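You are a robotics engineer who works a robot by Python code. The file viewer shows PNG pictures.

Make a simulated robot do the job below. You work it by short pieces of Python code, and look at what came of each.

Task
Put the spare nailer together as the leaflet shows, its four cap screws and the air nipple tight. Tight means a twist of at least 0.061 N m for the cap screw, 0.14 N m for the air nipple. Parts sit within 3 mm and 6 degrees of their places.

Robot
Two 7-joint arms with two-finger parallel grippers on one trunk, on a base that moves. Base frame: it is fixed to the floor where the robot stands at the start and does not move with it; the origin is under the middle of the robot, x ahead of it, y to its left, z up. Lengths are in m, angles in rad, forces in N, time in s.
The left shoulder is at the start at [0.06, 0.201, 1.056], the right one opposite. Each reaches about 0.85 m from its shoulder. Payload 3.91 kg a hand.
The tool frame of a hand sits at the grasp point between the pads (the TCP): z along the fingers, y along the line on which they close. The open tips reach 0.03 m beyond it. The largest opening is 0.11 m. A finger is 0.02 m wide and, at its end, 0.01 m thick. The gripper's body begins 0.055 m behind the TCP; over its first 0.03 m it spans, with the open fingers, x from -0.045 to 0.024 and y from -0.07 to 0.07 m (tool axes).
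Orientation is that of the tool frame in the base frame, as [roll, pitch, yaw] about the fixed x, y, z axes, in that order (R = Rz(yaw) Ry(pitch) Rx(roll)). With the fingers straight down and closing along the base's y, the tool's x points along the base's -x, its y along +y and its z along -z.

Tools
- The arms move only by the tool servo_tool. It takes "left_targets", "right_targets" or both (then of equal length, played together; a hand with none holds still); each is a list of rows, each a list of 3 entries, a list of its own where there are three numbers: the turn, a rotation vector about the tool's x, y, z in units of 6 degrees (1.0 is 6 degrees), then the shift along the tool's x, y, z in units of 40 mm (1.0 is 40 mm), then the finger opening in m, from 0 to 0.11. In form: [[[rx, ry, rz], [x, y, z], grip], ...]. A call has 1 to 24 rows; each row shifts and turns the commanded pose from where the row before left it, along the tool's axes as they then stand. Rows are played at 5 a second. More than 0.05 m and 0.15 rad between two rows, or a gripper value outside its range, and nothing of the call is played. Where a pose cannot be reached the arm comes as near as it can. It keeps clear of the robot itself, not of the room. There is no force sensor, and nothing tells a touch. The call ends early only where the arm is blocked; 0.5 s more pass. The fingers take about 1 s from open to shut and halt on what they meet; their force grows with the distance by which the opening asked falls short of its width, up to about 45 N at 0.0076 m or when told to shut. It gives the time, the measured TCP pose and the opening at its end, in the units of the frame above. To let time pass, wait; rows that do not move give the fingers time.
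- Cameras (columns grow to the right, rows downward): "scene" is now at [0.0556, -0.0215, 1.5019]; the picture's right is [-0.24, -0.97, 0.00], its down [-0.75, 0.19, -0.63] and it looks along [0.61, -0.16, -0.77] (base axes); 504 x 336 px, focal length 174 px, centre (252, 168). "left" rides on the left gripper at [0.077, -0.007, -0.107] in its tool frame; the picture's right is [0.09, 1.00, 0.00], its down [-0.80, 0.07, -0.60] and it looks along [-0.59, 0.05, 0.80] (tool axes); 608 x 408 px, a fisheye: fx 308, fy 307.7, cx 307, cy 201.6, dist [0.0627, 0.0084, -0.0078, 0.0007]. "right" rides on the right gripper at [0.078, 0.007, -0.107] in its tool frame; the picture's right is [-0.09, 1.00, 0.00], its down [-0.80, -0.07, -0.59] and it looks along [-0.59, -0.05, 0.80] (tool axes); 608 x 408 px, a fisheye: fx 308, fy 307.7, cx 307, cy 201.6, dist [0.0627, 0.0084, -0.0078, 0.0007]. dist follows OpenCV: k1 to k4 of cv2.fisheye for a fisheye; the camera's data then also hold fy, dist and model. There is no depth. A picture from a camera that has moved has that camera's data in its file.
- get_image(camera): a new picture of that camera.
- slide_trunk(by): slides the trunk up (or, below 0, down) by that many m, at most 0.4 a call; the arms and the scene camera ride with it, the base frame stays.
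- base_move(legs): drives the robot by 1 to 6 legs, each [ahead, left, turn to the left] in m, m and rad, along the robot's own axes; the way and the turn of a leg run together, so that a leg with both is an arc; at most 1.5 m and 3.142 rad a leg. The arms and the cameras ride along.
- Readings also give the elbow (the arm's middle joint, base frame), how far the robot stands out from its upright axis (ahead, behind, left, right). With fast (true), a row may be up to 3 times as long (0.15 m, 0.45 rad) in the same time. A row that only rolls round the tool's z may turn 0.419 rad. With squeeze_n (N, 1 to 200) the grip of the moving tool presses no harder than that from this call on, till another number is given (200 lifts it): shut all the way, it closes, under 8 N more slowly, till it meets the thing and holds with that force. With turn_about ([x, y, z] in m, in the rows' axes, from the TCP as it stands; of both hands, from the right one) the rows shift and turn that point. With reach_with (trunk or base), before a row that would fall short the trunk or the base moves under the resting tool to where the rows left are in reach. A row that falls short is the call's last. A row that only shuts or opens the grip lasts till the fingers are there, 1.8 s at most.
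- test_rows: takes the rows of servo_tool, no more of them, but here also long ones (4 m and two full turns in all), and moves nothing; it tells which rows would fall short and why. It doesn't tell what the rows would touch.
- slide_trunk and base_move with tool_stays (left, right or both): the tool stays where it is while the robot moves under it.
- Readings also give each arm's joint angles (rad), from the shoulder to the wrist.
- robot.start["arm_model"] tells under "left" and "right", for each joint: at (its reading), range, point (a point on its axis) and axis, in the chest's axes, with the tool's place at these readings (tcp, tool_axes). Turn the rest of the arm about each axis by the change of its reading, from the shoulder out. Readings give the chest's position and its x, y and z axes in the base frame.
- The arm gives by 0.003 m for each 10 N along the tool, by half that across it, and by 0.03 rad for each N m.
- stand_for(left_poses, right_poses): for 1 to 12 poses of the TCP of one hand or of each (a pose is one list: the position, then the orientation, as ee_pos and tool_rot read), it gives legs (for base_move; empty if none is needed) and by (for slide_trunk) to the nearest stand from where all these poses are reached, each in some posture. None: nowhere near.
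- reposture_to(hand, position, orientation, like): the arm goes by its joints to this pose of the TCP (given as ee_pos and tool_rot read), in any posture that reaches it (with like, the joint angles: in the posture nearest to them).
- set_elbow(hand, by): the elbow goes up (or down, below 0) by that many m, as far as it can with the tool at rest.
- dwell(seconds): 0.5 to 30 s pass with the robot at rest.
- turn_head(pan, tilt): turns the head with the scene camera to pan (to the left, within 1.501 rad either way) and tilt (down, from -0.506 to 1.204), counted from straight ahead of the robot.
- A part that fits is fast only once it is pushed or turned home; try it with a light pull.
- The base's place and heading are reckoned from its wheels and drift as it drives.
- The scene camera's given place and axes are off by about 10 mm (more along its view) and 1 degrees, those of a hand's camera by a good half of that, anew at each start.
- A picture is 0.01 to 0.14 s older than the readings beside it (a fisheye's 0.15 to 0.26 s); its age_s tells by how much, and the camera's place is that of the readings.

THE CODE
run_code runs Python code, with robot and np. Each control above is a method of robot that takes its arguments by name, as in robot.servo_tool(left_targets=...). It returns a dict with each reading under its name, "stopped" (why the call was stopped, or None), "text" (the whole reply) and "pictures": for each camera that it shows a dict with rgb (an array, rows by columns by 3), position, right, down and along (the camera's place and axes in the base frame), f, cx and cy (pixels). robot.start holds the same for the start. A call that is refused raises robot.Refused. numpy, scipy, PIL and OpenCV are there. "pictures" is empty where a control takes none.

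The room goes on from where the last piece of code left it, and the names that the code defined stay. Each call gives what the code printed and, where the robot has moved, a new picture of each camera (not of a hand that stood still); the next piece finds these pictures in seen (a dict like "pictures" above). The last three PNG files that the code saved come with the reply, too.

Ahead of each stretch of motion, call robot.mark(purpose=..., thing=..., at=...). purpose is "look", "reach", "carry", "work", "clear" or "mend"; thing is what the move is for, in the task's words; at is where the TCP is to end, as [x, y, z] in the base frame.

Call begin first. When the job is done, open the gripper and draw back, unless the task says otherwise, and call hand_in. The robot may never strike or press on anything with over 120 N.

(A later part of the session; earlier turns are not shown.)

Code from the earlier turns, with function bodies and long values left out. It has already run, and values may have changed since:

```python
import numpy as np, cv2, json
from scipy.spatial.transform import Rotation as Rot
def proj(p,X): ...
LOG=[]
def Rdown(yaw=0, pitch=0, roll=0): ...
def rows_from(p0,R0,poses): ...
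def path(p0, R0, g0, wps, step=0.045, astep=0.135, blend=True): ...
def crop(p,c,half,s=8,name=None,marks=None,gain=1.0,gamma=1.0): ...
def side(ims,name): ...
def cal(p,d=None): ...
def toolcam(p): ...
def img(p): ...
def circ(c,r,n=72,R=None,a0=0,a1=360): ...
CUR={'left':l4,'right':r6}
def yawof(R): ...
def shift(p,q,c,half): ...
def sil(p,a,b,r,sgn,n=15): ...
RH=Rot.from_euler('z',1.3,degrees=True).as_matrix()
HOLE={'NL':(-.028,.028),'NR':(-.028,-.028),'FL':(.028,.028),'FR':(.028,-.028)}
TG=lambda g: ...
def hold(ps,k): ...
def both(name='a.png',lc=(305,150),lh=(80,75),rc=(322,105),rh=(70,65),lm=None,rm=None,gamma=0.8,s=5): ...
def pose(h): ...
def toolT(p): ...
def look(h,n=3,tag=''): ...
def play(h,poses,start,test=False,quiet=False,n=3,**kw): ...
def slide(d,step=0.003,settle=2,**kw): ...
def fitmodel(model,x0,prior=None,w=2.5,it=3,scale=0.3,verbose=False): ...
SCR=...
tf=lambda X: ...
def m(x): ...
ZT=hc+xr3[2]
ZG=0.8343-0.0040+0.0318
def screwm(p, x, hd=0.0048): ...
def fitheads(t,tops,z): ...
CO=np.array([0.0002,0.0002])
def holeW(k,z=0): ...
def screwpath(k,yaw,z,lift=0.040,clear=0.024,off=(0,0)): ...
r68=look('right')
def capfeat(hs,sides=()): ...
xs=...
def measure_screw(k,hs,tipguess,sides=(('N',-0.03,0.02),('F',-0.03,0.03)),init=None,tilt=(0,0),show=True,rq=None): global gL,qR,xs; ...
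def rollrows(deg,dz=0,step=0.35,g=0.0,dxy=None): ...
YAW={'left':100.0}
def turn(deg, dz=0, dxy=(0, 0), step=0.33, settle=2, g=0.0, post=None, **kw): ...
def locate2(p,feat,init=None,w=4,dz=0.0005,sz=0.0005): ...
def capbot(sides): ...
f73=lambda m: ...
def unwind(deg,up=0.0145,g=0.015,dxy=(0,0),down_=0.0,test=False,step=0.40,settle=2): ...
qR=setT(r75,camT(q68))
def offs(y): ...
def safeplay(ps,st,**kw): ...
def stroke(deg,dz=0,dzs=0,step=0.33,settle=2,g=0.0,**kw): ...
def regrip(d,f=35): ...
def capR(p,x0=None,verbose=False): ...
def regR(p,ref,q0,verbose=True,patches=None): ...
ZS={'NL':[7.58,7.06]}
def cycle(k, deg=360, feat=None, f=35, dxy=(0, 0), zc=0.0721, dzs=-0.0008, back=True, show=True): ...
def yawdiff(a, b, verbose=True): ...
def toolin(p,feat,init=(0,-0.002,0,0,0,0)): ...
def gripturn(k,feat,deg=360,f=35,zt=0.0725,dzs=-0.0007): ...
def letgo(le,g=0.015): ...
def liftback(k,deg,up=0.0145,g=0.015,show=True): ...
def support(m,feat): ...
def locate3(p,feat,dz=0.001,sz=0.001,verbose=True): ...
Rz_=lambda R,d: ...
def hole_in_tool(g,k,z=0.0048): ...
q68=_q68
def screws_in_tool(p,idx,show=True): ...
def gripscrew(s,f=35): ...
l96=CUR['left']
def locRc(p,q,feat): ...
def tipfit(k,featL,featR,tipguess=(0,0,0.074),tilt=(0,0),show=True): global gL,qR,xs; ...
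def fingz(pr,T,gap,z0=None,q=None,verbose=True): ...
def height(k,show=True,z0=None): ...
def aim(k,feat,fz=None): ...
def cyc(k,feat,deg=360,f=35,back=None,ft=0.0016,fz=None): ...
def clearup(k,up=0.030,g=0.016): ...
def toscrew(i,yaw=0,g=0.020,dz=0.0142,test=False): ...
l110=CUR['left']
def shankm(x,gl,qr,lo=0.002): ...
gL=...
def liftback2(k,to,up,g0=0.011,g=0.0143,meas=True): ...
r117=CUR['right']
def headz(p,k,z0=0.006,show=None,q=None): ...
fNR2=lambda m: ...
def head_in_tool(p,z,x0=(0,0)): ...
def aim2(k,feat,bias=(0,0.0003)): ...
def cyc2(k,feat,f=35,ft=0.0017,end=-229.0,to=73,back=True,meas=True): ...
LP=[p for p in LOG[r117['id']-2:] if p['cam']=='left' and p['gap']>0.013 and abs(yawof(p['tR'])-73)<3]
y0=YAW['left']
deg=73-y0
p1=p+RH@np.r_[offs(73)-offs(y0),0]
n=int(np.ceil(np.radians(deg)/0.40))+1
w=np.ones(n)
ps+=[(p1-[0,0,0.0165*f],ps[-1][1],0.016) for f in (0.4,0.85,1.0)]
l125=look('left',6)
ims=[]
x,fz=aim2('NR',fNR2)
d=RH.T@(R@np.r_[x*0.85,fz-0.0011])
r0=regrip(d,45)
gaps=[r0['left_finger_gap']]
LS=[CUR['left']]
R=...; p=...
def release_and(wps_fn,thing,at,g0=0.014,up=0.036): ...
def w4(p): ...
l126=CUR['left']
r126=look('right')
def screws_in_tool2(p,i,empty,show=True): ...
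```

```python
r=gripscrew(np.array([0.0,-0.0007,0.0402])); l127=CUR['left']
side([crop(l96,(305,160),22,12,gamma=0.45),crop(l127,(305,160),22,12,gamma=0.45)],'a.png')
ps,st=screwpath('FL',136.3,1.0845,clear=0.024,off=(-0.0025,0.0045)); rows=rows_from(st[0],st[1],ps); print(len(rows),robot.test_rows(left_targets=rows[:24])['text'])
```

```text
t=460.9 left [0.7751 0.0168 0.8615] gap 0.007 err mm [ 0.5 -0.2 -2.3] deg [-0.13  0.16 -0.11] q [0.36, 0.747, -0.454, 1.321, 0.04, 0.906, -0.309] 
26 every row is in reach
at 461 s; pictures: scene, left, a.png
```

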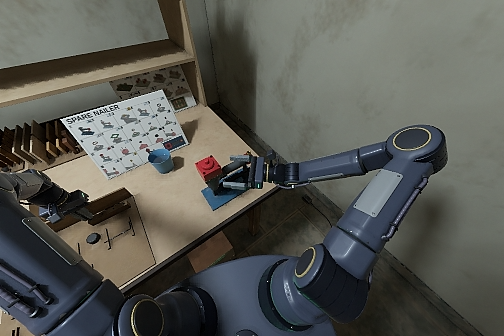

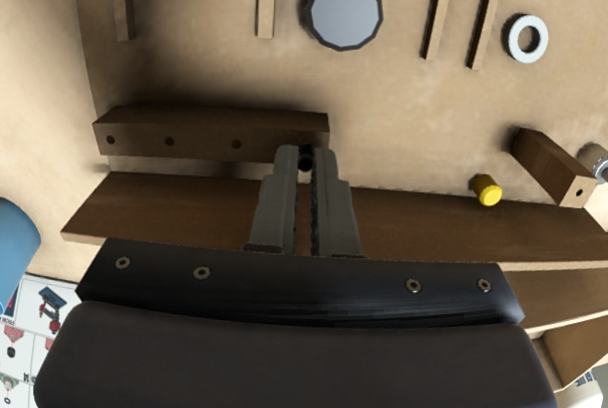

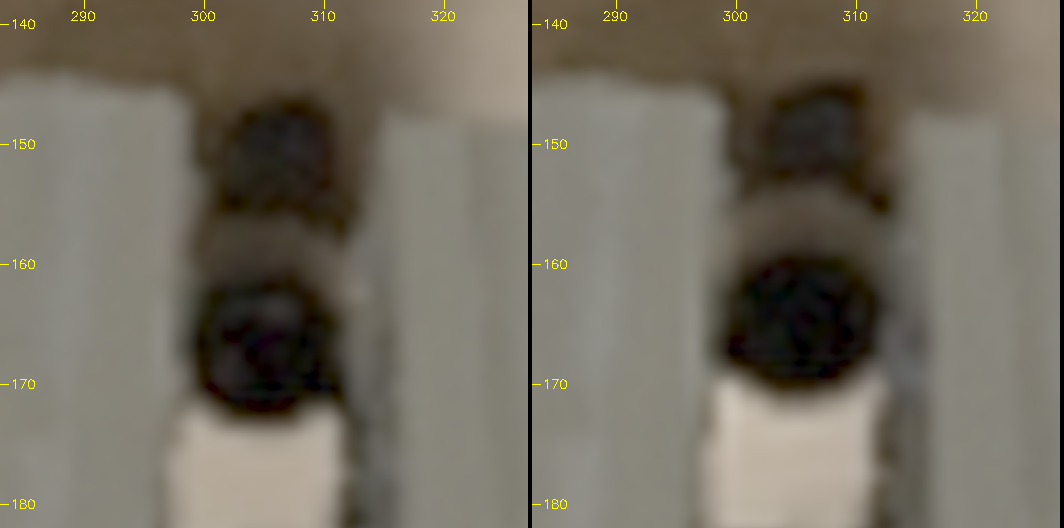

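```python
robot.mark(purpose='carry',thing='cap screw',at=[float(v) for v in holeW('FL',0.034)])
r=play('left',ps,st); YAW['left']=136.3
l128=CUR['left']; r128=look('right')
both('b.png',lc=(345,140),lh=(100,80),rc=(315,45),rh=(45,45),s=5,lm=[(proj(cal(l128),circ(holeW(k),0.0028,16)),(0,255,0)) for k in HOLE])
```

```text
t=467.1 left [ 0.6324 -0.4138  1.0829] gap 0.007 err mm [ 1.5 -2.4 -1.6] deg [-0.38  0.17 -0.17] q [-0.998, 0.768, -0.974, 1.353, 0.281, 1.363, 2.857]
at 467 s; pictures: scene, left, b.png
```

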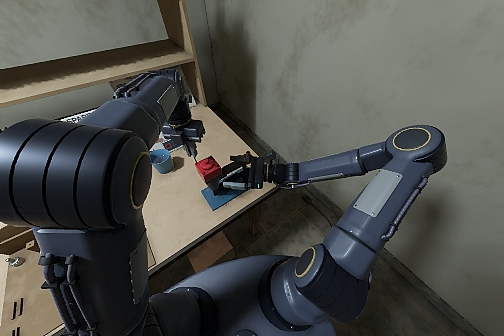

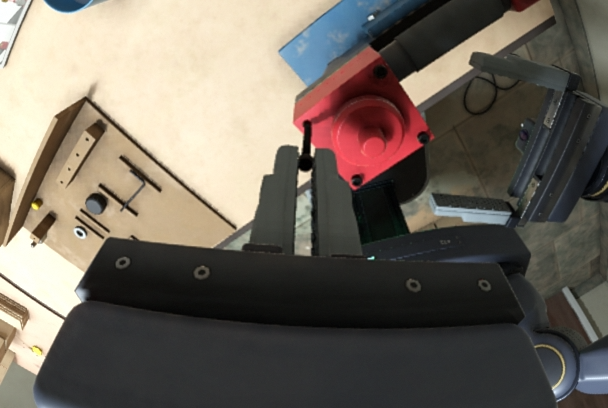

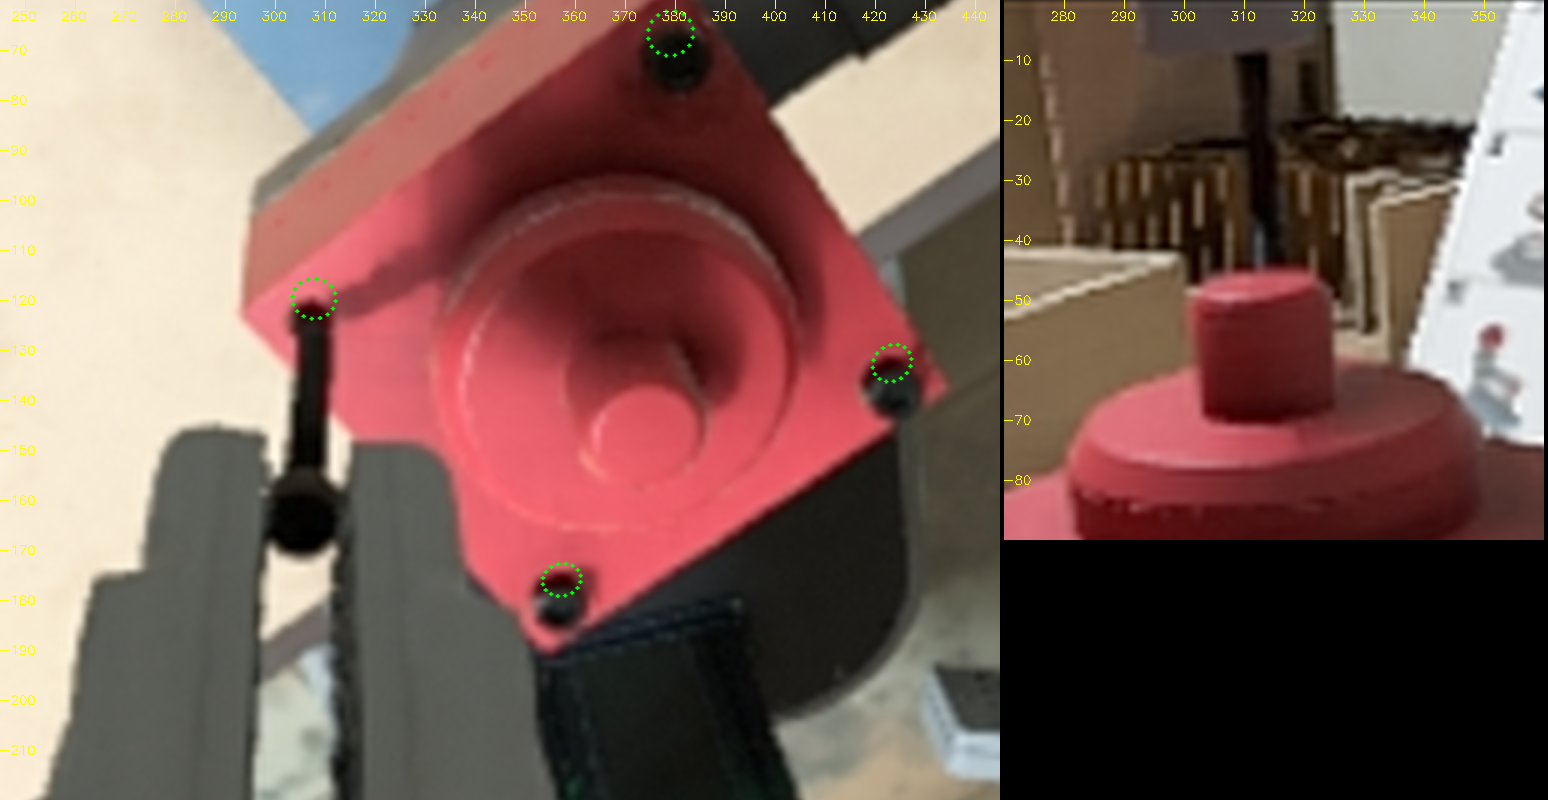

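```python
fFL=capfeat([],(('R',-0.02,0.03),('N',-0.02,0.02),('F',-0.01,0.03),('L',0.022,0.034),('L',-0.034,-0.027)))
def tipfitFL(L=0.0443,show=True,usetip=True,x0t=(0.0005,0.0012)):
    global gL,qR,xs
    qR=locRc(CUR['right'],regR(CUR['right'],r68,q68,verbose=False),capfeat([],[('R',-0.03,0.03),('N',-0.03,0.02),('L',-0.033,-0.02),('F',-0.024,-0.016)])); gL=locate3(CUR['left'],fFL,dz=0); Tt=TG(gL)
    fz,mk=fingz(CUR['right'],Tt,0.007); zt=ZT+fz-L
    def m(x):
        tip=x[:3]; ax=np.array([x[3],x[4],1.]); ax/=np.linalg.norm(ax); r=0.0022; o=[]
        lo=max(0.004,ZT+0.021-tip[2])
        for s_ in (1,-1): o.append((qR,sil(qR,tip+ax*lo,tip+ax*0.041,r,s_,20),dict(ctr=tip+ax*0.03,sign=1,ch=[1,0,0])))
        for s_ in (1,-1): o.append((gL,sil(gL,tip+ax*0.008,tip+ax*0.034,r,s_,14),dict(ctr=tip+ax*0.022,sign=1,w=2.5,ch=[1,0,0])))
        if usetip:
            v=gL['position']-tip; a=np.degrees(np.arctan2(v[1],v[0])); o.append((gL,circ(tip+ax*0.0005,0.002,7,a0=a-40,a1=a+40),dict(ctr=tip+ax*0.005,sign=1,ch=[1,0,0])))
        return o
    x0=np.r_[(Tt@np.r_[x0t,0.077,1])[:2],zt,0,0]
    xs=fitmodel(m,x0,lambda x:np.r_[(x[:2]-x0[:2])/0.002,(x[2]-zt)/0.0007,x[3:5]/0.02],w=3,it=4,verbose=True)
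    e=np.array(HOLE['FL'])+CO-xs[:2]; tt=(np.linalg.inv(Tt)@np.r_[xs[:3],1])[:3]
    print('tip',np.round(xs[:3]*1e3,2),'above cap %.2f'%((xs[2]-ZT)*1e3),'tilt',np.round(np.degrees(xs[3:5]),2),'need',np.round(e*1e3,2),'tip in tool',np.round(tt*1e3,2))
    M=m(xs)
    if show: side([crop(CUR['left'],(360,130),(80,70),5,gamma=0.8,marks=[(proj(gL,X),(0,255,0)) for X,o in fFL(gL)]),crop(CUR['left'],(306,135),(18,25),14,gamma=0.7,marks=[(proj(gL,X),(0,255,255)) for p_,X,o in M if p_ is gL]+[(proj(gL,circ([*(np.array(HOLE['FL'])+CO),ZT],0.0028,20)),(0,255,0))]),
              crop(CUR['right'],(312,30),(22,30),11,gamma=0.6,marks=[(proj(qR,X),(0,255,255)) for p_,X,o in M if p_ is qR]+mk)],'a.png')
    return e,tt
e,tt=tipfitFL()
```

```text
cap offset by right camera mm [-0.37  0.09 -0.1 ] deg 0.09
tool [ 29.01  29.18 121.38] cmd [ 25.8   32.76 121.77] meas [ 27.3  30.4 120.2] yaw 134.92 support 4.5/5
fingertips above cap 48.58 mm (tool z - that = 33.42)
  curves (n, mean px): [(15, 0.62), (20, 0.4), (14, 0.01), (14, 0.01), (7, -0.15)]
tip [29.64 26.55 42.77] above cap 3.39 tilt [-0.67  2.22] need [-1.44  1.65] tip in tool [ 2.18  1.08 78.62]
at 467 s; pictures: a.png
```

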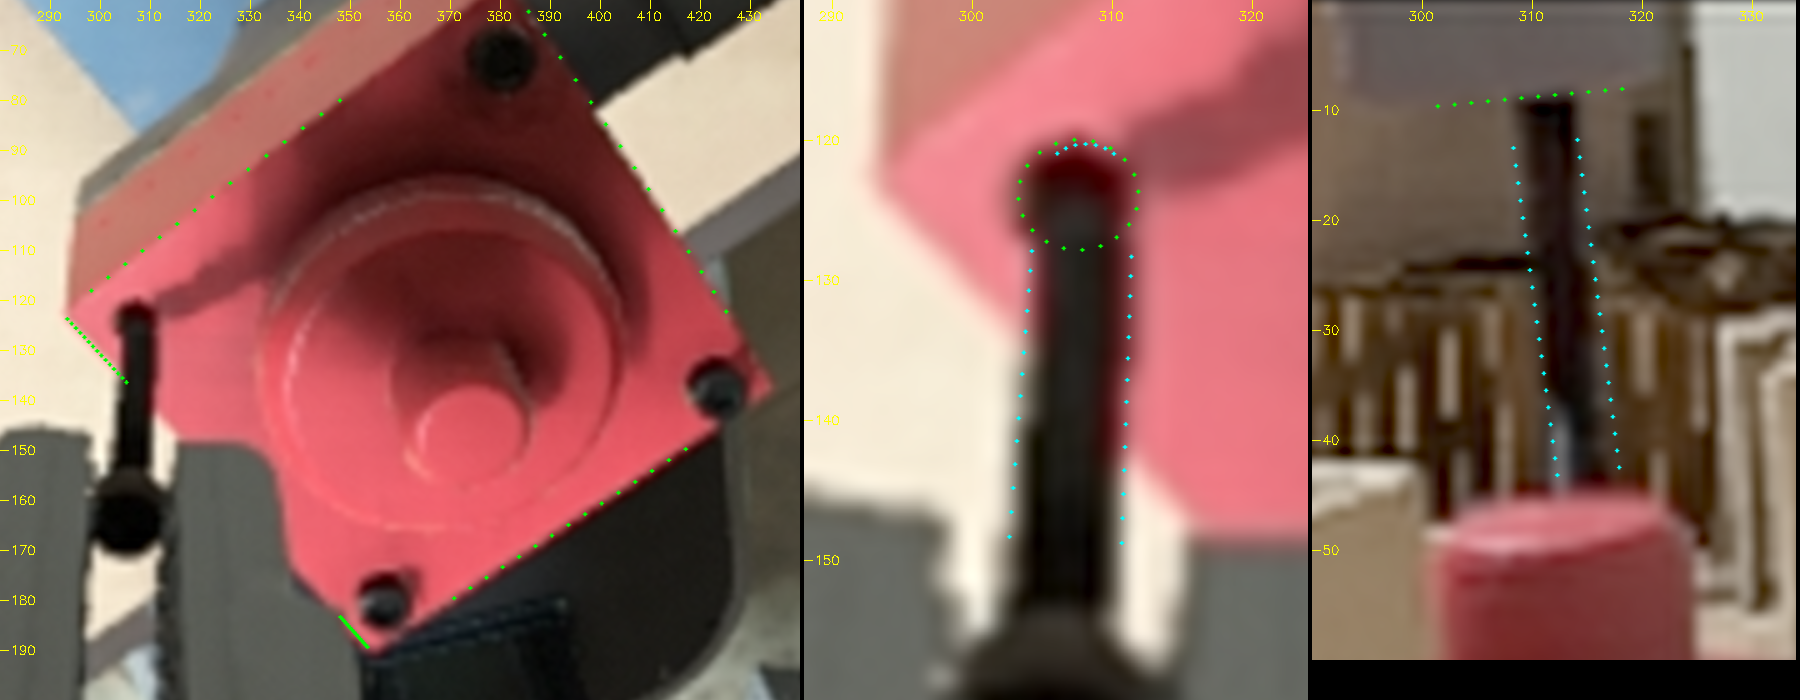

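```python
def shank_u(pr,ref,rows=range(12,43),u0=304,u1=324):
    A=img(pr); B=img(ref); k=A[5:45,330:350].mean()/B[5:45,330:350].mean(); B=B*k; out=[]
    for v in rows:
        a=A[v,u0:u1]; b=B[v,u0:u1]; fg=np.array([22,20,22.])
        al=np.clip(((b-a)*(b-fg)).sum(1)/(((b-fg)**2).sum(1)+60),0,1); conf=((b-fg)**2).sum(1)
        out.append((v+0.5,al,conf))
    return out,B
o,B=shank_u(r128,r126)
D=dict(r128); D['f32']=np.clip(128+(img(r128)-B)*1.5,0,255).astype(np.float32)
e,tt=tipfitFL(usetip=False,show=False)
Tt=TG(gL)
mk=[]
for xt,col in ((0.0,(0,255,0)),(0.002,(255,0,255))):
    a=(Tt@np.r_[xt,0.001,0.077,1])[:3]; b=(Tt@np.r_[0.0008,0.0,0.030,1])[:3]
    mk+=[(proj(qR,sil(qR,a+(b-a)*0.38,b,0.002,s_,14)),col) for s_ in (1,-1)]
ml=[(proj(gL,circ((Tt@np.r_[xt,0.001,0.0768,1])[:3],0.002,16)),col) for xt,col in ((0.0,(0,255,0)),)]
side([crop(D,(312,28),(14,24),16,marks=mk),crop(r128,(312,28),(14,24),16,gamma=0.6),crop(l128,(306,128),(12,14),26,gamma=0.5,marks=ml)],'a.png')
```

```text
cap offset by right camera mm [-0.37  0.09 -0.1 ] deg 0.09
tool [ 29.01  29.18 121.38] cmd [ 25.8   32.76 121.77] meas [ 27.3  30.4 120.2] yaw 134.92 support 4.5/5
fingertips above cap 48.58 mm (tool z - that = 33.42)
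  curves (n, mean px): [(20, 0.57), (16, 0.29), (14, -0.04), (14, -0.08)]
tip [28.32 27.52 43.66] above cap 4.28 tilt [1.75 0.64] need [-0.12  0.68] tip in tool [ 0.56  1.34 77.73]
at 467 s; pictures: a.png
```

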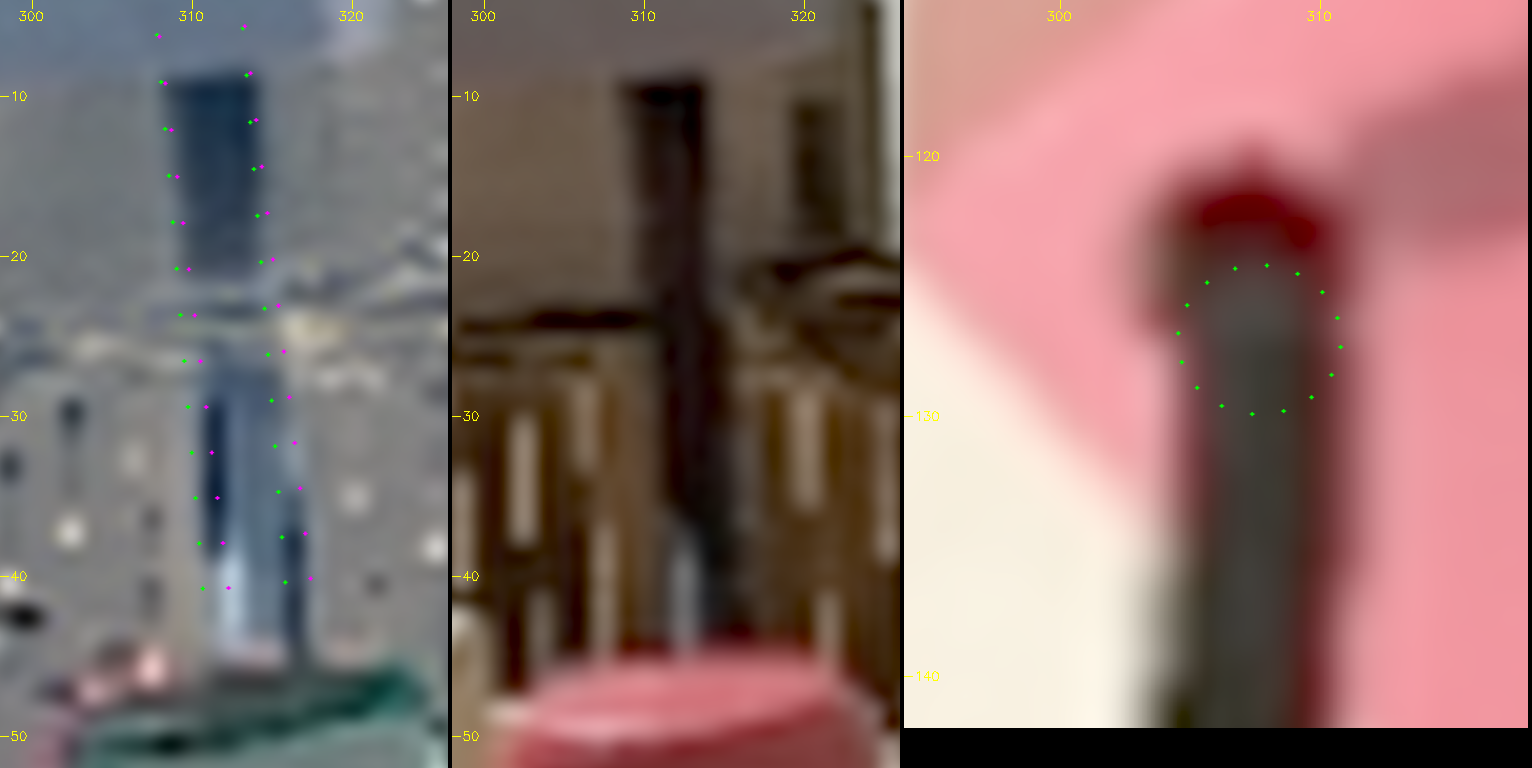

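```python
r=slide((-0.0004,0.0006,-0.0078),step=0.0025)
l129=CUR['left']; r129=CUR['right']
gL=locate3(l129,fFL,dz=0); print(hole_in_tool(gL,'FL',0)); z,mk=fingz(r129,TG(gL),0.007)
print('head shift in grip',shift(l128,l129,(305,163),8))
both('a.png',lc=(310,140),lh=(35,40),rc=(312,35),rh=(35,35),s=9,rm=mk)
```

```text
t=468.6 left [ 0.6315 -0.4123  1.0766] gap 0.007 err mm [ 1.1 -1.5 -0.1] deg [-0.39  0.19 -0.17] q [-1.0, 0.77, -0.972, 1.372, 0.284, 1.344, 2.854] 
tool [ 28.17  30.23 115.  ] cmd [ 25.4   33.36 113.97] meas [ 26.5  31.8 113.8] yaw 134.95 support 4.8/5
(array([0.0013, 0.0011, 0.0756]), array([307.961 , 125.8918]))
fingertips above cap 42.30 mm (tool z - that = 33.33)
head shift in grip [0.0151 0.0122]
at 469 s; pictures: scene, left, a.png
```

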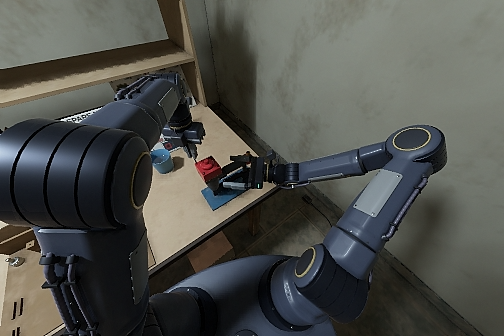

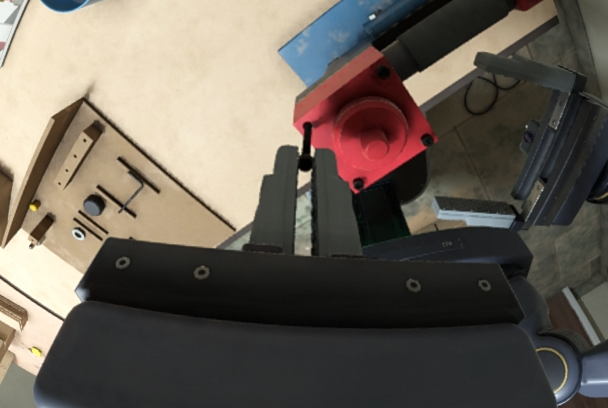

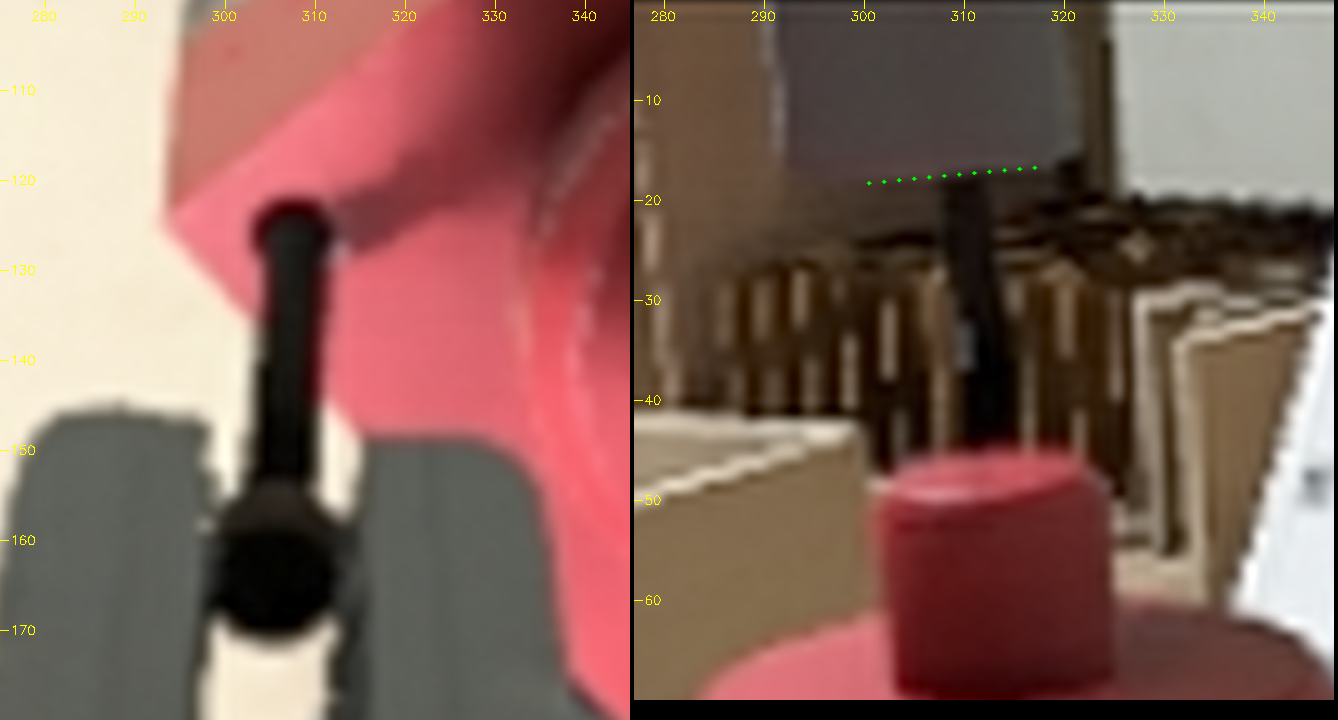

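```python
r=slide((0,-0.0002,-0.006),step=0.003)
l130=CUR['left']; r130=CUR['right']
gL=locate3(l130,fFL,dz=0); print(hole_in_tool(gL,'FL',0)); z,mk=fingz(r130,TG(gL),0.007)
print('head shift in grip',shift(l128,l130,(305,163),8))
ok=z<0.0375 and np.linalg.norm(shift(l128,l130,(305,163),8))<0.4
if ok:
    r=slide((-0.0001,-0.0008,-(z-0.0048)),step=0.006); l131=CUR['left']
    gL=locate3(l131,fFL,dz=0); print(hole_in_tool(gL,'FL',0),'fingertips %.1f'%((TG(gL)[2,3]-ZT-0.0333)*1e3))
    print('head shift in grip',shift(l128,l131,(305,165),6))
crop(CUR['left'],(360,150),(95,80),5,'a.png',gamma=0.7,marks=[(proj(gL,X),(0,255,0)) for X,o in fFL(gL)]); None
```

```text
t=469.7 left [ 0.6317 -0.4125  1.0709] gap 0.007 err mm [ 1.2 -1.5  0.2] deg [-0.5   0.15 -0.24] q [-0.997, 0.775, -0.969, 1.388, 0.288, 1.323, 2.85] 
tool [ 28.23  30.15 108.64] cmd [ 25.4   33.16 107.97] meas [ 26.6  31.6 108.2] yaw 134.89 support 4.8/5
(array([0.0012, 0.0011, 0.0693]), array([307.8663, 130.2079]))
fingertips above cap 35.73 mm (tool z - that = 33.53)
head shift in grip [0.0087 0.0103]
t=471.8 left [ 0.6316 -0.4135  1.0403] gap 0.007 err mm [ 1.2 -1.7  0.5] deg [-0.38  0.2  -0.16] q [-0.981, 0.806, -0.949, 1.445, 0.309, 1.239, 2.834] 
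tool [27.68 29.28 77.76] cmd [25.3  32.36 77.05] meas [26.5 30.6 77.5] yaw 134.86 support 3.5/5
(array([0.0011, 0.0002, 0.0384]), array([305.8815, 153.9212])) fingertips 5.1
head shift in grip [ 0.5637 -0.0485]
at 472 s; pictures: scene, left, a.png
```

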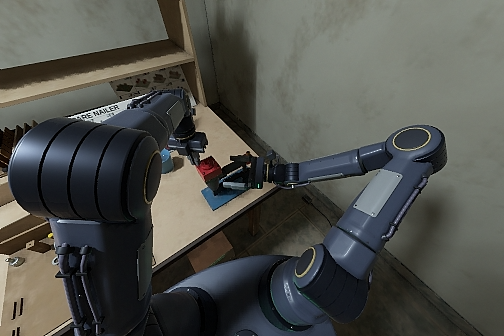

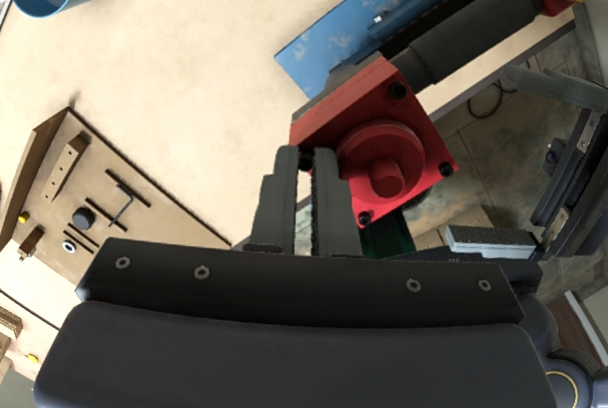

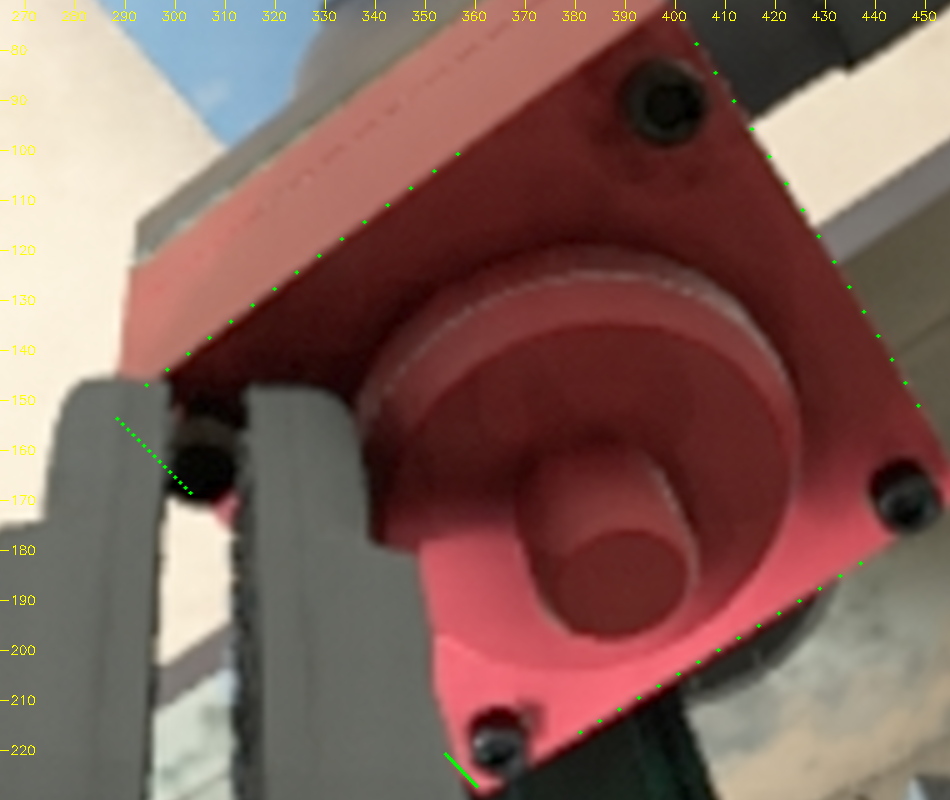

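```python
fFL1=capfeat([],(('R',-0.02,0.03),('N',-0.02,0.02),('F',-0.025,0.02)))
robot.mark(purpose='work',thing='cap screw',at=[float(v) for v in holeW('FL',0.034)])
r=stroke(365,dz=-0.0024,dzs=-0.0003,step=0.36); l132=CUR['left']
gL=locate3(l132,fFL1,dz=0); fz=TG(gL)[2,3]-ZT-0.0333; print(hole_in_tool(gL,'FL',0.007),'fingertips %.1f'%(fz*1e3))
liftback2('FL',73,0.0148-np.clip(fz,0.002,0.004),meas=False); l133=CUR['left']
side([crop(l131,(305,162),16,12,gamma=0.5),crop(l132,(305,162),16,12,gamma=0.5),crop(l133,(340,115),(90,85),5,gamma=0.7,marks=[(proj(cal(l133),circ(holeW(k),0.0028,16)),(0,255,0)) for k in HOLE])],'a.png')
```

```text
t=476.3 left [ 0.6336 -0.4171  1.0378] gap 0.007 err mm [ 3.2 -4.   0.7] deg [-1.11 -0.49 -0.27] q [-0.108, 0.658, 0.478, 1.45, -0.607, 1.316, -2.871] 
tool [30.41 26.   74.89] cmd [25.3  31.05 74.35] meas [28.4 27.  75. ] yaw 129.77 support 2.9/3
(array([-0.0037,  0.0001,  0.0284]), array([304.6317, 171.3142])) fingertips 2.2
t=480.9 left [ 0.6311 -0.4135  1.0491] gap 0.0149 err mm [ 0.1 -1.6 -0.6] deg [-0.16  0.29  0.04] q [-0.826, 0.688, -0.646, 1.426, 0.065, 1.239, 1.913]
at 481 s; pictures: scene, left, a.png
```

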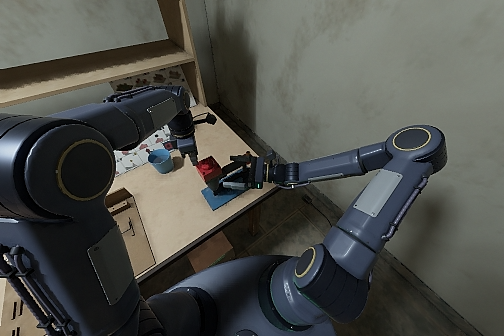

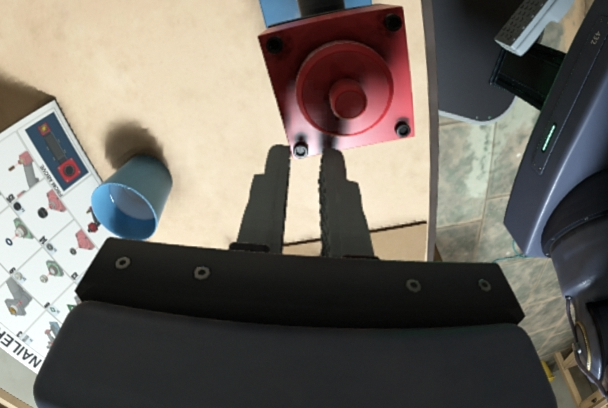

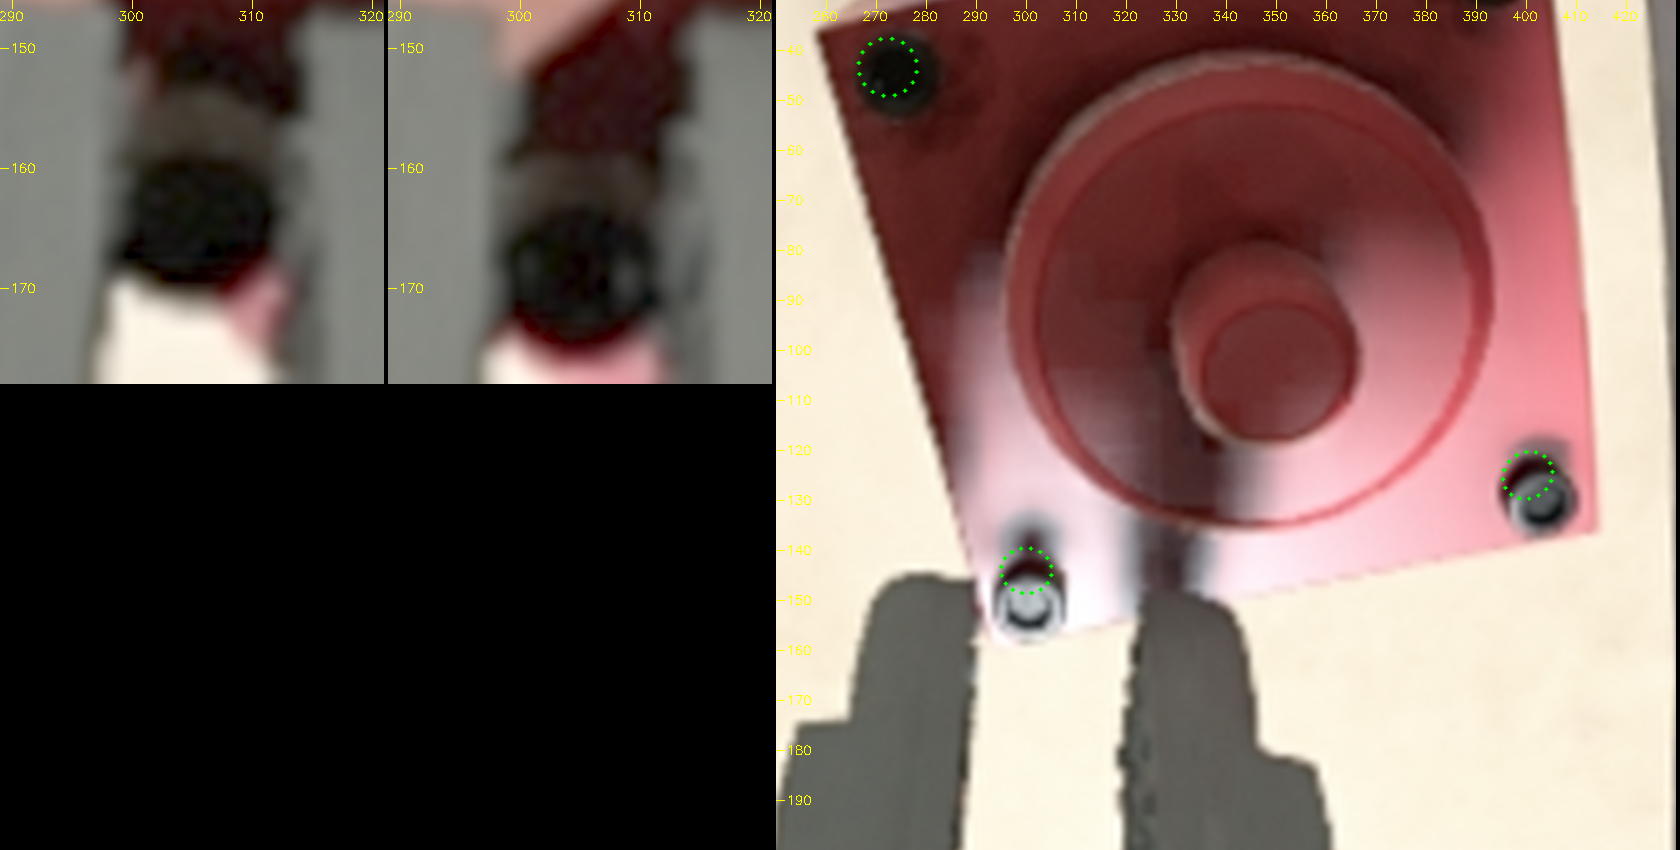

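```python
fFL2=capfeat([],(('F',-0.02,0.02),('L',-0.03,-0.002),('N',-0.03,0.03),('R',-0.03,0.03)))
ZS['FL']=[]
def heightL(k,feat,z0,show=True,p=None,store=True):
    p=p or CUR['left']; g=locate3(p,feat,dz=0,verbose=False); hx=np.array(HOLE[k])+CO
    def m(x):
        c=np.r_[hx+TG(g)[:2,1]*x[1],ZT+x[0]]; v=g['position']-c; a=np.degrees(np.arctan2(v[1],v[0]))
        return [(g,circ(c,0.0037,14,a0=a-55,a1=a+55),dict(ctr=c,sign=-1,ch=[0,1,0])),(g,sil(g,c-[0,0,0.001],c-[0,0,0.004],0.0039,1,4),dict(ctr=c,sign=1)),(g,sil(g,c-[0,0,0.001],c-[0,0,0.004],0.0039,-1,4),dict(ctr=c,sign=1))]
    x=fitmodel(m,[z0,0],w=2.5,it=3); print(k,'head top by left camera %.2f side %.2f support %.1f'%(x[0]*1e3,x[1]*1e3,support(g,feat)))
    if store: ZS[k].append(round(float(x[0])*1e3,2)); print(ZS[k])
    if show: side([crop(p,(340,100),(85,80),4,gamma=0.7,marks=[(proj(g,X),(0,255,0)) for X,o in feat(g)]),crop(p,proj(g,np.r_[hx,ZT+0.004]),14,20,gamma=0.9,marks=[(proj(g,X),(0,255,0)) for _,X,o in m(x)])],'a.png')
for p_,z_ in zip(LP+[l125],(7.7,7.1,6.5,5.9,5.2,4.6,4.3)): heightL('NR',fNR2,z_/1e3,False,p_,False)
heightL('FL',fFL2,0.0073); aim2('FL',fFL2)
```

```text
NR head top by left camera 7.08 side 0.81 support 4.7
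NR head top by left camera 6.18 side 0.88 support 4.8
NR head top by left camera 5.52 side 0.69 support 4.5
NR head top by left camera 4.90 side 0.64 support 4.6
NR head top by left camera 4.25 side 0.72 support 4.8
NR head top by left camera 3.40 side 0.53 support 4.6
NR head top by left camera 3.44 side 0.64 support 4.8
FL head top by left camera 7.30 side -0.90 support 3.9
[7.3]
  fingertips 14.4 mm up; hole in tool [ 0.74 -1.42] support 3.9
at 481 s; pictures: a.png
```

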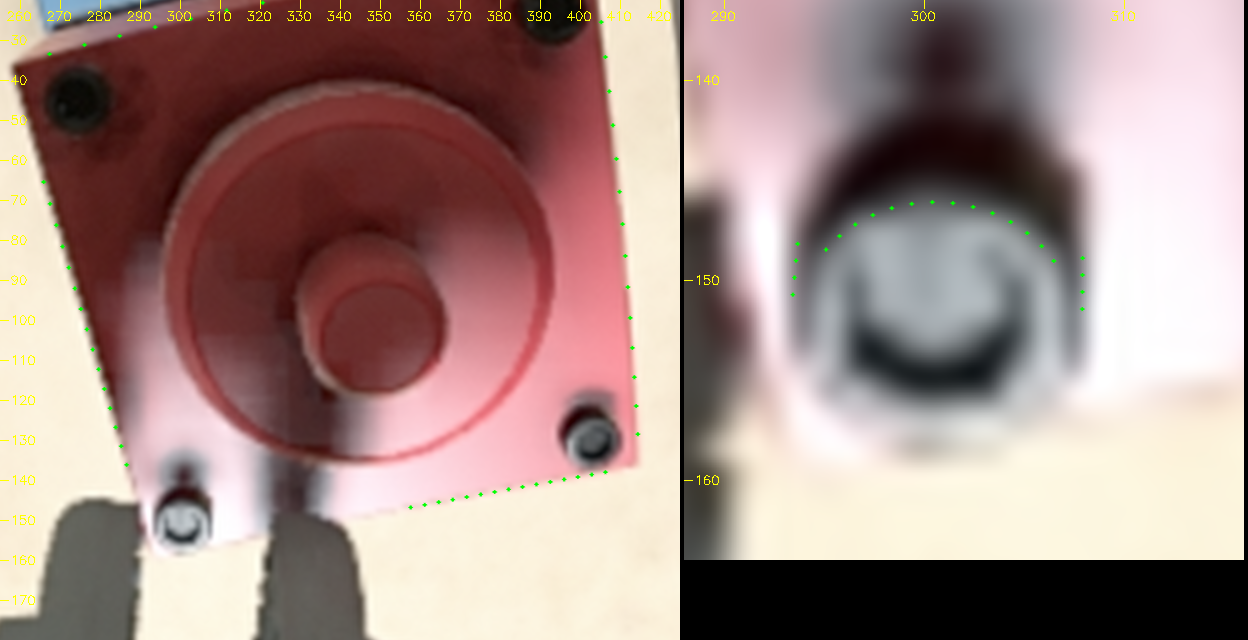

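```python
_aim2=aim2
def aim2(k,feat,bias=None): return _aim2(k,feat,bias=(0,-0.0008) if k=='FL' else (0,0.0003))
OX=np.array([-1.8,-1.8,-1.2,-0.6,-0.6,-1.2,-1.2])*1e-3; OY=np.array([1.9,1.9,1.4,1.8,2.3,2.2,2.2])*1e-3
for i in range(2):
    le=cyc2('FL',fFL2,end=-224,meas=False); gL=locate3(le,fFL1,dz=0); print('   end of stroke: hole in tool',np.round(hole_in_tool(gL,'FL',0.006)[0]*1e3,1))
    heightL('FL',fFL2,ZS['FL'][-1]/1e3-0.0006)
```

```text
fingertips 14.4 mm up; hole in tool [ 0.74 -2.52] support 3.9
t=483.0 left [ 0.6339 -0.4144  1.0363] gap 0.0069 err mm [ 1.  -1.3 -0.7] deg [-0.06  0.12 -0.14] q [-0.817, 0.705, -0.641, 1.436, 0.068, 1.206, 1.908] 
t=486.5 left [ 0.6339 -0.4165  1.0359] gap 0.0069 err mm [ 2.2 -3.1 -1.1] deg [-0.55 -0.12 -0.09] q [-0.108, 0.667, 0.483, 1.438, -0.609, 1.332, -2.786] 
  gap 0.0069 -> 0.0069
t=491.1 left [ 0.6332 -0.4159  1.0492] gap 0.0149 err mm [ 0.4 -2.8 -0.6] deg [-0.1   0.09  0.06] q [-0.806, 0.686, -0.616, 1.414, 0.044, 1.241, 1.929] 
tool [30.73 25.62 74.03] cmd [26.56 30.71 74.26] meas [28.7 27.6 73.2] yaw 134.64 support 2.7/3
   end of stroke: hole in tool [-3.8 -0.1 28.6]
FL head top by left camera 6.39 side -0.88 support 3.8
[7.3, 6.39]
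  fingertips 14.4 mm up; hole in tool [-0.81 -0.12] support 3.8
t=493.2 left [ 0.6331 -0.4146  1.0366] gap 0.0068 err mm [-0.1 -2.1 -0.5] deg [-0.02  0.17 -0.21] q [-0.799, 0.698, -0.611, 1.436, 0.047, 1.206, 1.922] 
t=496.7 left [ 0.6342 -0.4167  1.0366] gap 0.0069 err mm [ 2.3 -4.  -0.5] deg [-0.4  -0.17  0.1 ] q [-0.105, 0.668, 0.49, 1.438, -0.616, 1.335, -2.779] 
  gap 0.0068 -> 0.0069
t=501.1 left [ 0.6337 -0.414   1.0497] gap 0.0147 err mm [ 0.6 -1.5 -0.2] deg [-0.15 -0.13  0.33] q [-0.791, 0.675, -0.585, 1.415, 0.019, 1.237, 1.951] 
tool [30.67 25.67 74.11] cmd [26.88 31.33 74.35] meas [29.1 27.3 73.9] yaw 134.82 support 2.7/3
   end of stroke: hole in tool [-3.7 -0.1 28.7]
FL head top by left camera 5.61 side -0.82 support 3.8
[7.3, 6.39, 5.61]
at 501 s; pictures: scene, a.png
```

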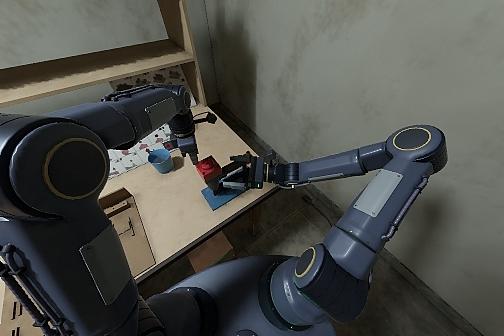

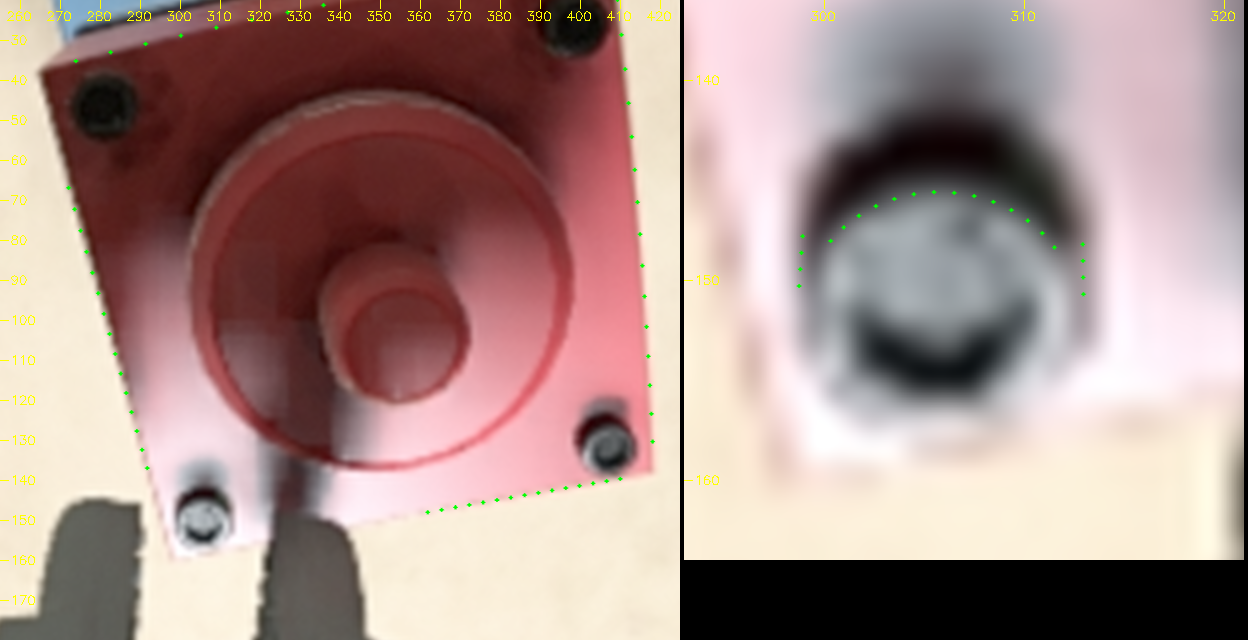

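```python
for i in range(3):
    le=cyc2('FL',fFL2,f=45,ft=0.0014,end=-224,meas=False); gL=locate3(le,fFL1,dz=0,verbose=False); print('   end of stroke: hole in tool',np.round(hole_in_tool(gL,'FL',0.006)[0]*1e3,1))
    heightL('FL',fFL2,ZS['FL'][-1]/1e3-0.0006)
```

```text
fingertips 15.6 mm up; hole in tool [-0.18  0.25] support 3.8
t=502.9 left [ 0.6336 -0.4144  1.035 ] gap 0.0066 err mm [ 0.6 -2.1 -0.6] deg [ 0.01 -0.03  0.2 ] q [-0.78, 0.689, -0.579, 1.44, 0.023, 1.201, 1.944] 
t=506.4 left [ 0.6337 -0.4174  1.0354] gap 0.0066 err mm [ 1.9 -4.8 -0.3] deg [-0.57  0.    0.04] q [-0.065, 0.682, 0.55, 1.44, -0.649, 1.346, -2.758] 
  gap 0.0066 -> 0.0066
t=511.0 left [ 0.6337 -0.4132  1.0486] gap 0.0147 err mm [ 0.7 -0.9 -0.2] deg [-0.12 -0.14  0.21] q [-0.778, 0.67, -0.564, 1.419, 0.005, 1.236, 1.958] 
   end of stroke: hole in tool [-3.6 -0.2 27.1]
FL head top by left camera 4.76 side -1.01 support 3.7
[7.3, 6.39, 5.61, 4.76]
  fingertips 13.8 mm up; hole in tool [0.29 0.08] support 3.7
t=512.8 left [ 0.633  -0.4142  1.0362] gap 0.0064 err mm [ 0.2 -1.7 -0.2] deg [-0.06 -0.14  0.05] q [-0.77, 0.682, -0.56, 1.44, 0.007, 1.201, 1.953] 
t=516.3 left [ 0.6337 -0.4174  1.0358] gap 0.0064 err mm [ 2.  -4.6 -0.5] deg [-0.57  0.11 -0.02] q [-0.058, 0.684, 0.564, 1.436, -0.654, 1.353, -2.756] 
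  gap 0.0064 -> 0.0064
t=521.0 left [ 0.6339 -0.4139  1.0491] gap 0.0147 err mm [ 1.  -1.4 -0.3] deg [-0.12  0.28  0.5 ] q [-0.749, 0.665, -0.52, 1.41, -0.021, 1.244, 1.983] 
   end of stroke: hole in tool [-3.7 -0.2 28.3]
FL head top by left camera 4.38 side -0.91 support 3.7
[7.3, 6.39, 5.61, 4.76, 4.38]
  fingertips 14.6 mm up; hole in tool [-0.05 -0.07] support 3.7
t=522.8 left [ 0.6333 -0.4144  1.0354] gap 0.0066 err mm [ 0.4 -1.9 -0.8] deg [-0.02  0.24  0.37] q [-0.742, 0.677, -0.517, 1.433, -0.017, 1.21, 1.977] 
t=526.3 left [ 0.6341 -0.4174  1.0356] gap 0.0067 err mm [ 2.4 -4.6 -0.7] deg [-0.5  -0.11 -0.16] q [-0.044, 0.689, 0.59, 1.442, -0.674, 1.36, -2.745] 
  gap 0.0066 -> 0.0067
t=531.0 left [ 0.6335 -0.4146  1.0497] gap 0.0138 err mm [ 0.6 -2.2  0.3] deg [-0.1  -0.01  0.58] q [-0.737, 0.658, -0.496, 1.414, -0.038, 1.239, 1.997] 
   end of stroke: hole in tool [-3.6 -0.1 28.2]
FL head top by left camera 3.96 side -0.82 support 3.9
[7.3, 6.39, 5.61, 4.76, 4.38, 3.96]
at 531 s; pictures: scene, a.png
```

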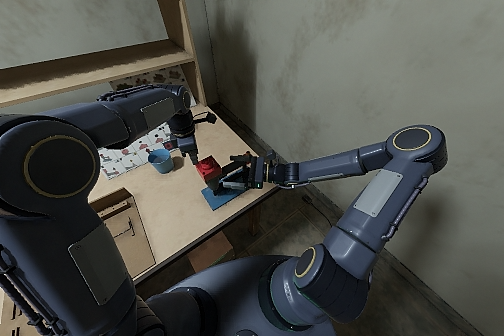

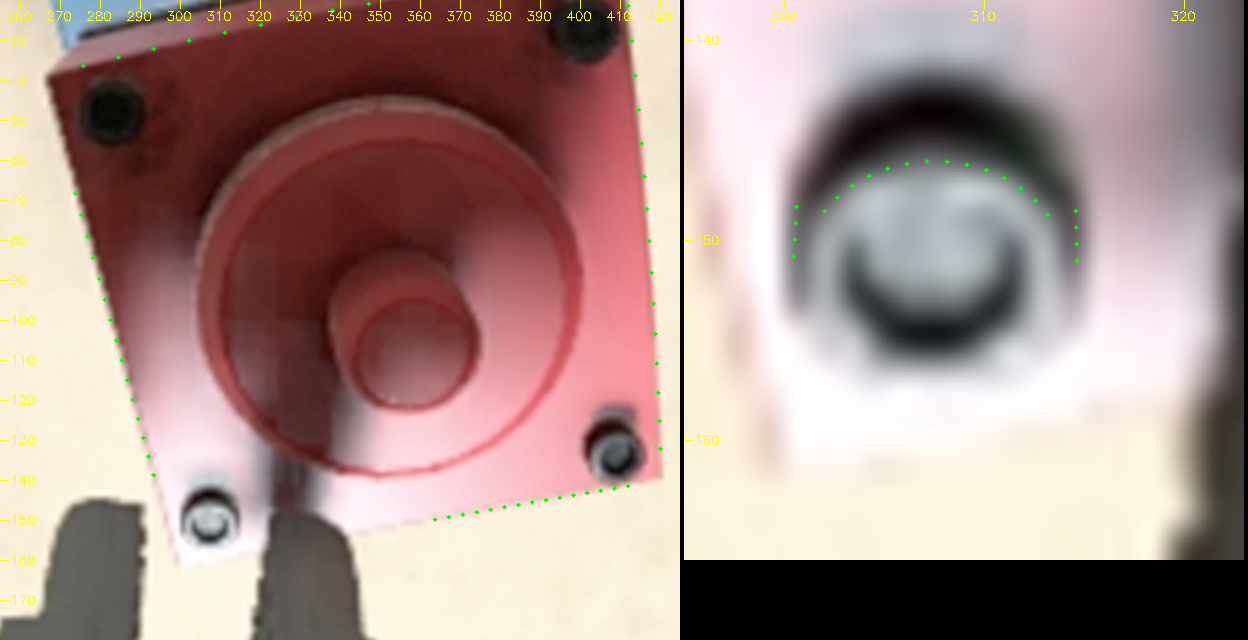

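```python
def shorttwist(n=4,step=13):
    gaps=[CUR['left']['gap']]
    for i in range(n):
        p,R=pose('left'); r1=play('left',[(p,Rz_(R,step),0.0)],(p,R),quiet=True); YAW['left']-=step; gaps.append(r1['left_finger_gap']); LS.append(CUR['left'])
    print(gaps,YAW)
x,fz=aim2('FL',fFL2); p,R=pose('left'); d=RH.T@(R@np.r_[x*0.85,fz-0.0011])
robot.mark(purpose='work',thing='cap screw',at=[float(v) for v in holeW('FL',0.034)])
r0=regrip(d,45); LS=[CUR['left']]; shorttwist()
side([crop(p_,(305,163),12,14,gamma=0.8) for p_ in LS],'a.png')
```

```text
fingertips 14.4 mm up; hole in tool [-0.58  1.23] support 3.9
t=532.8 left [ 0.6341 -0.4139  1.0365] gap 0.0068 err mm [ 2.  -2.2  0.4] deg [0.02 0.01 0.37] q [-0.728, 0.67, -0.494, 1.436, -0.035, 1.206, 1.991] 
[0.0068, 0.006, 0.0061, 0.0061, 0.0061] {'left': 21}
at 535 s; pictures: scene, left, a.png
```

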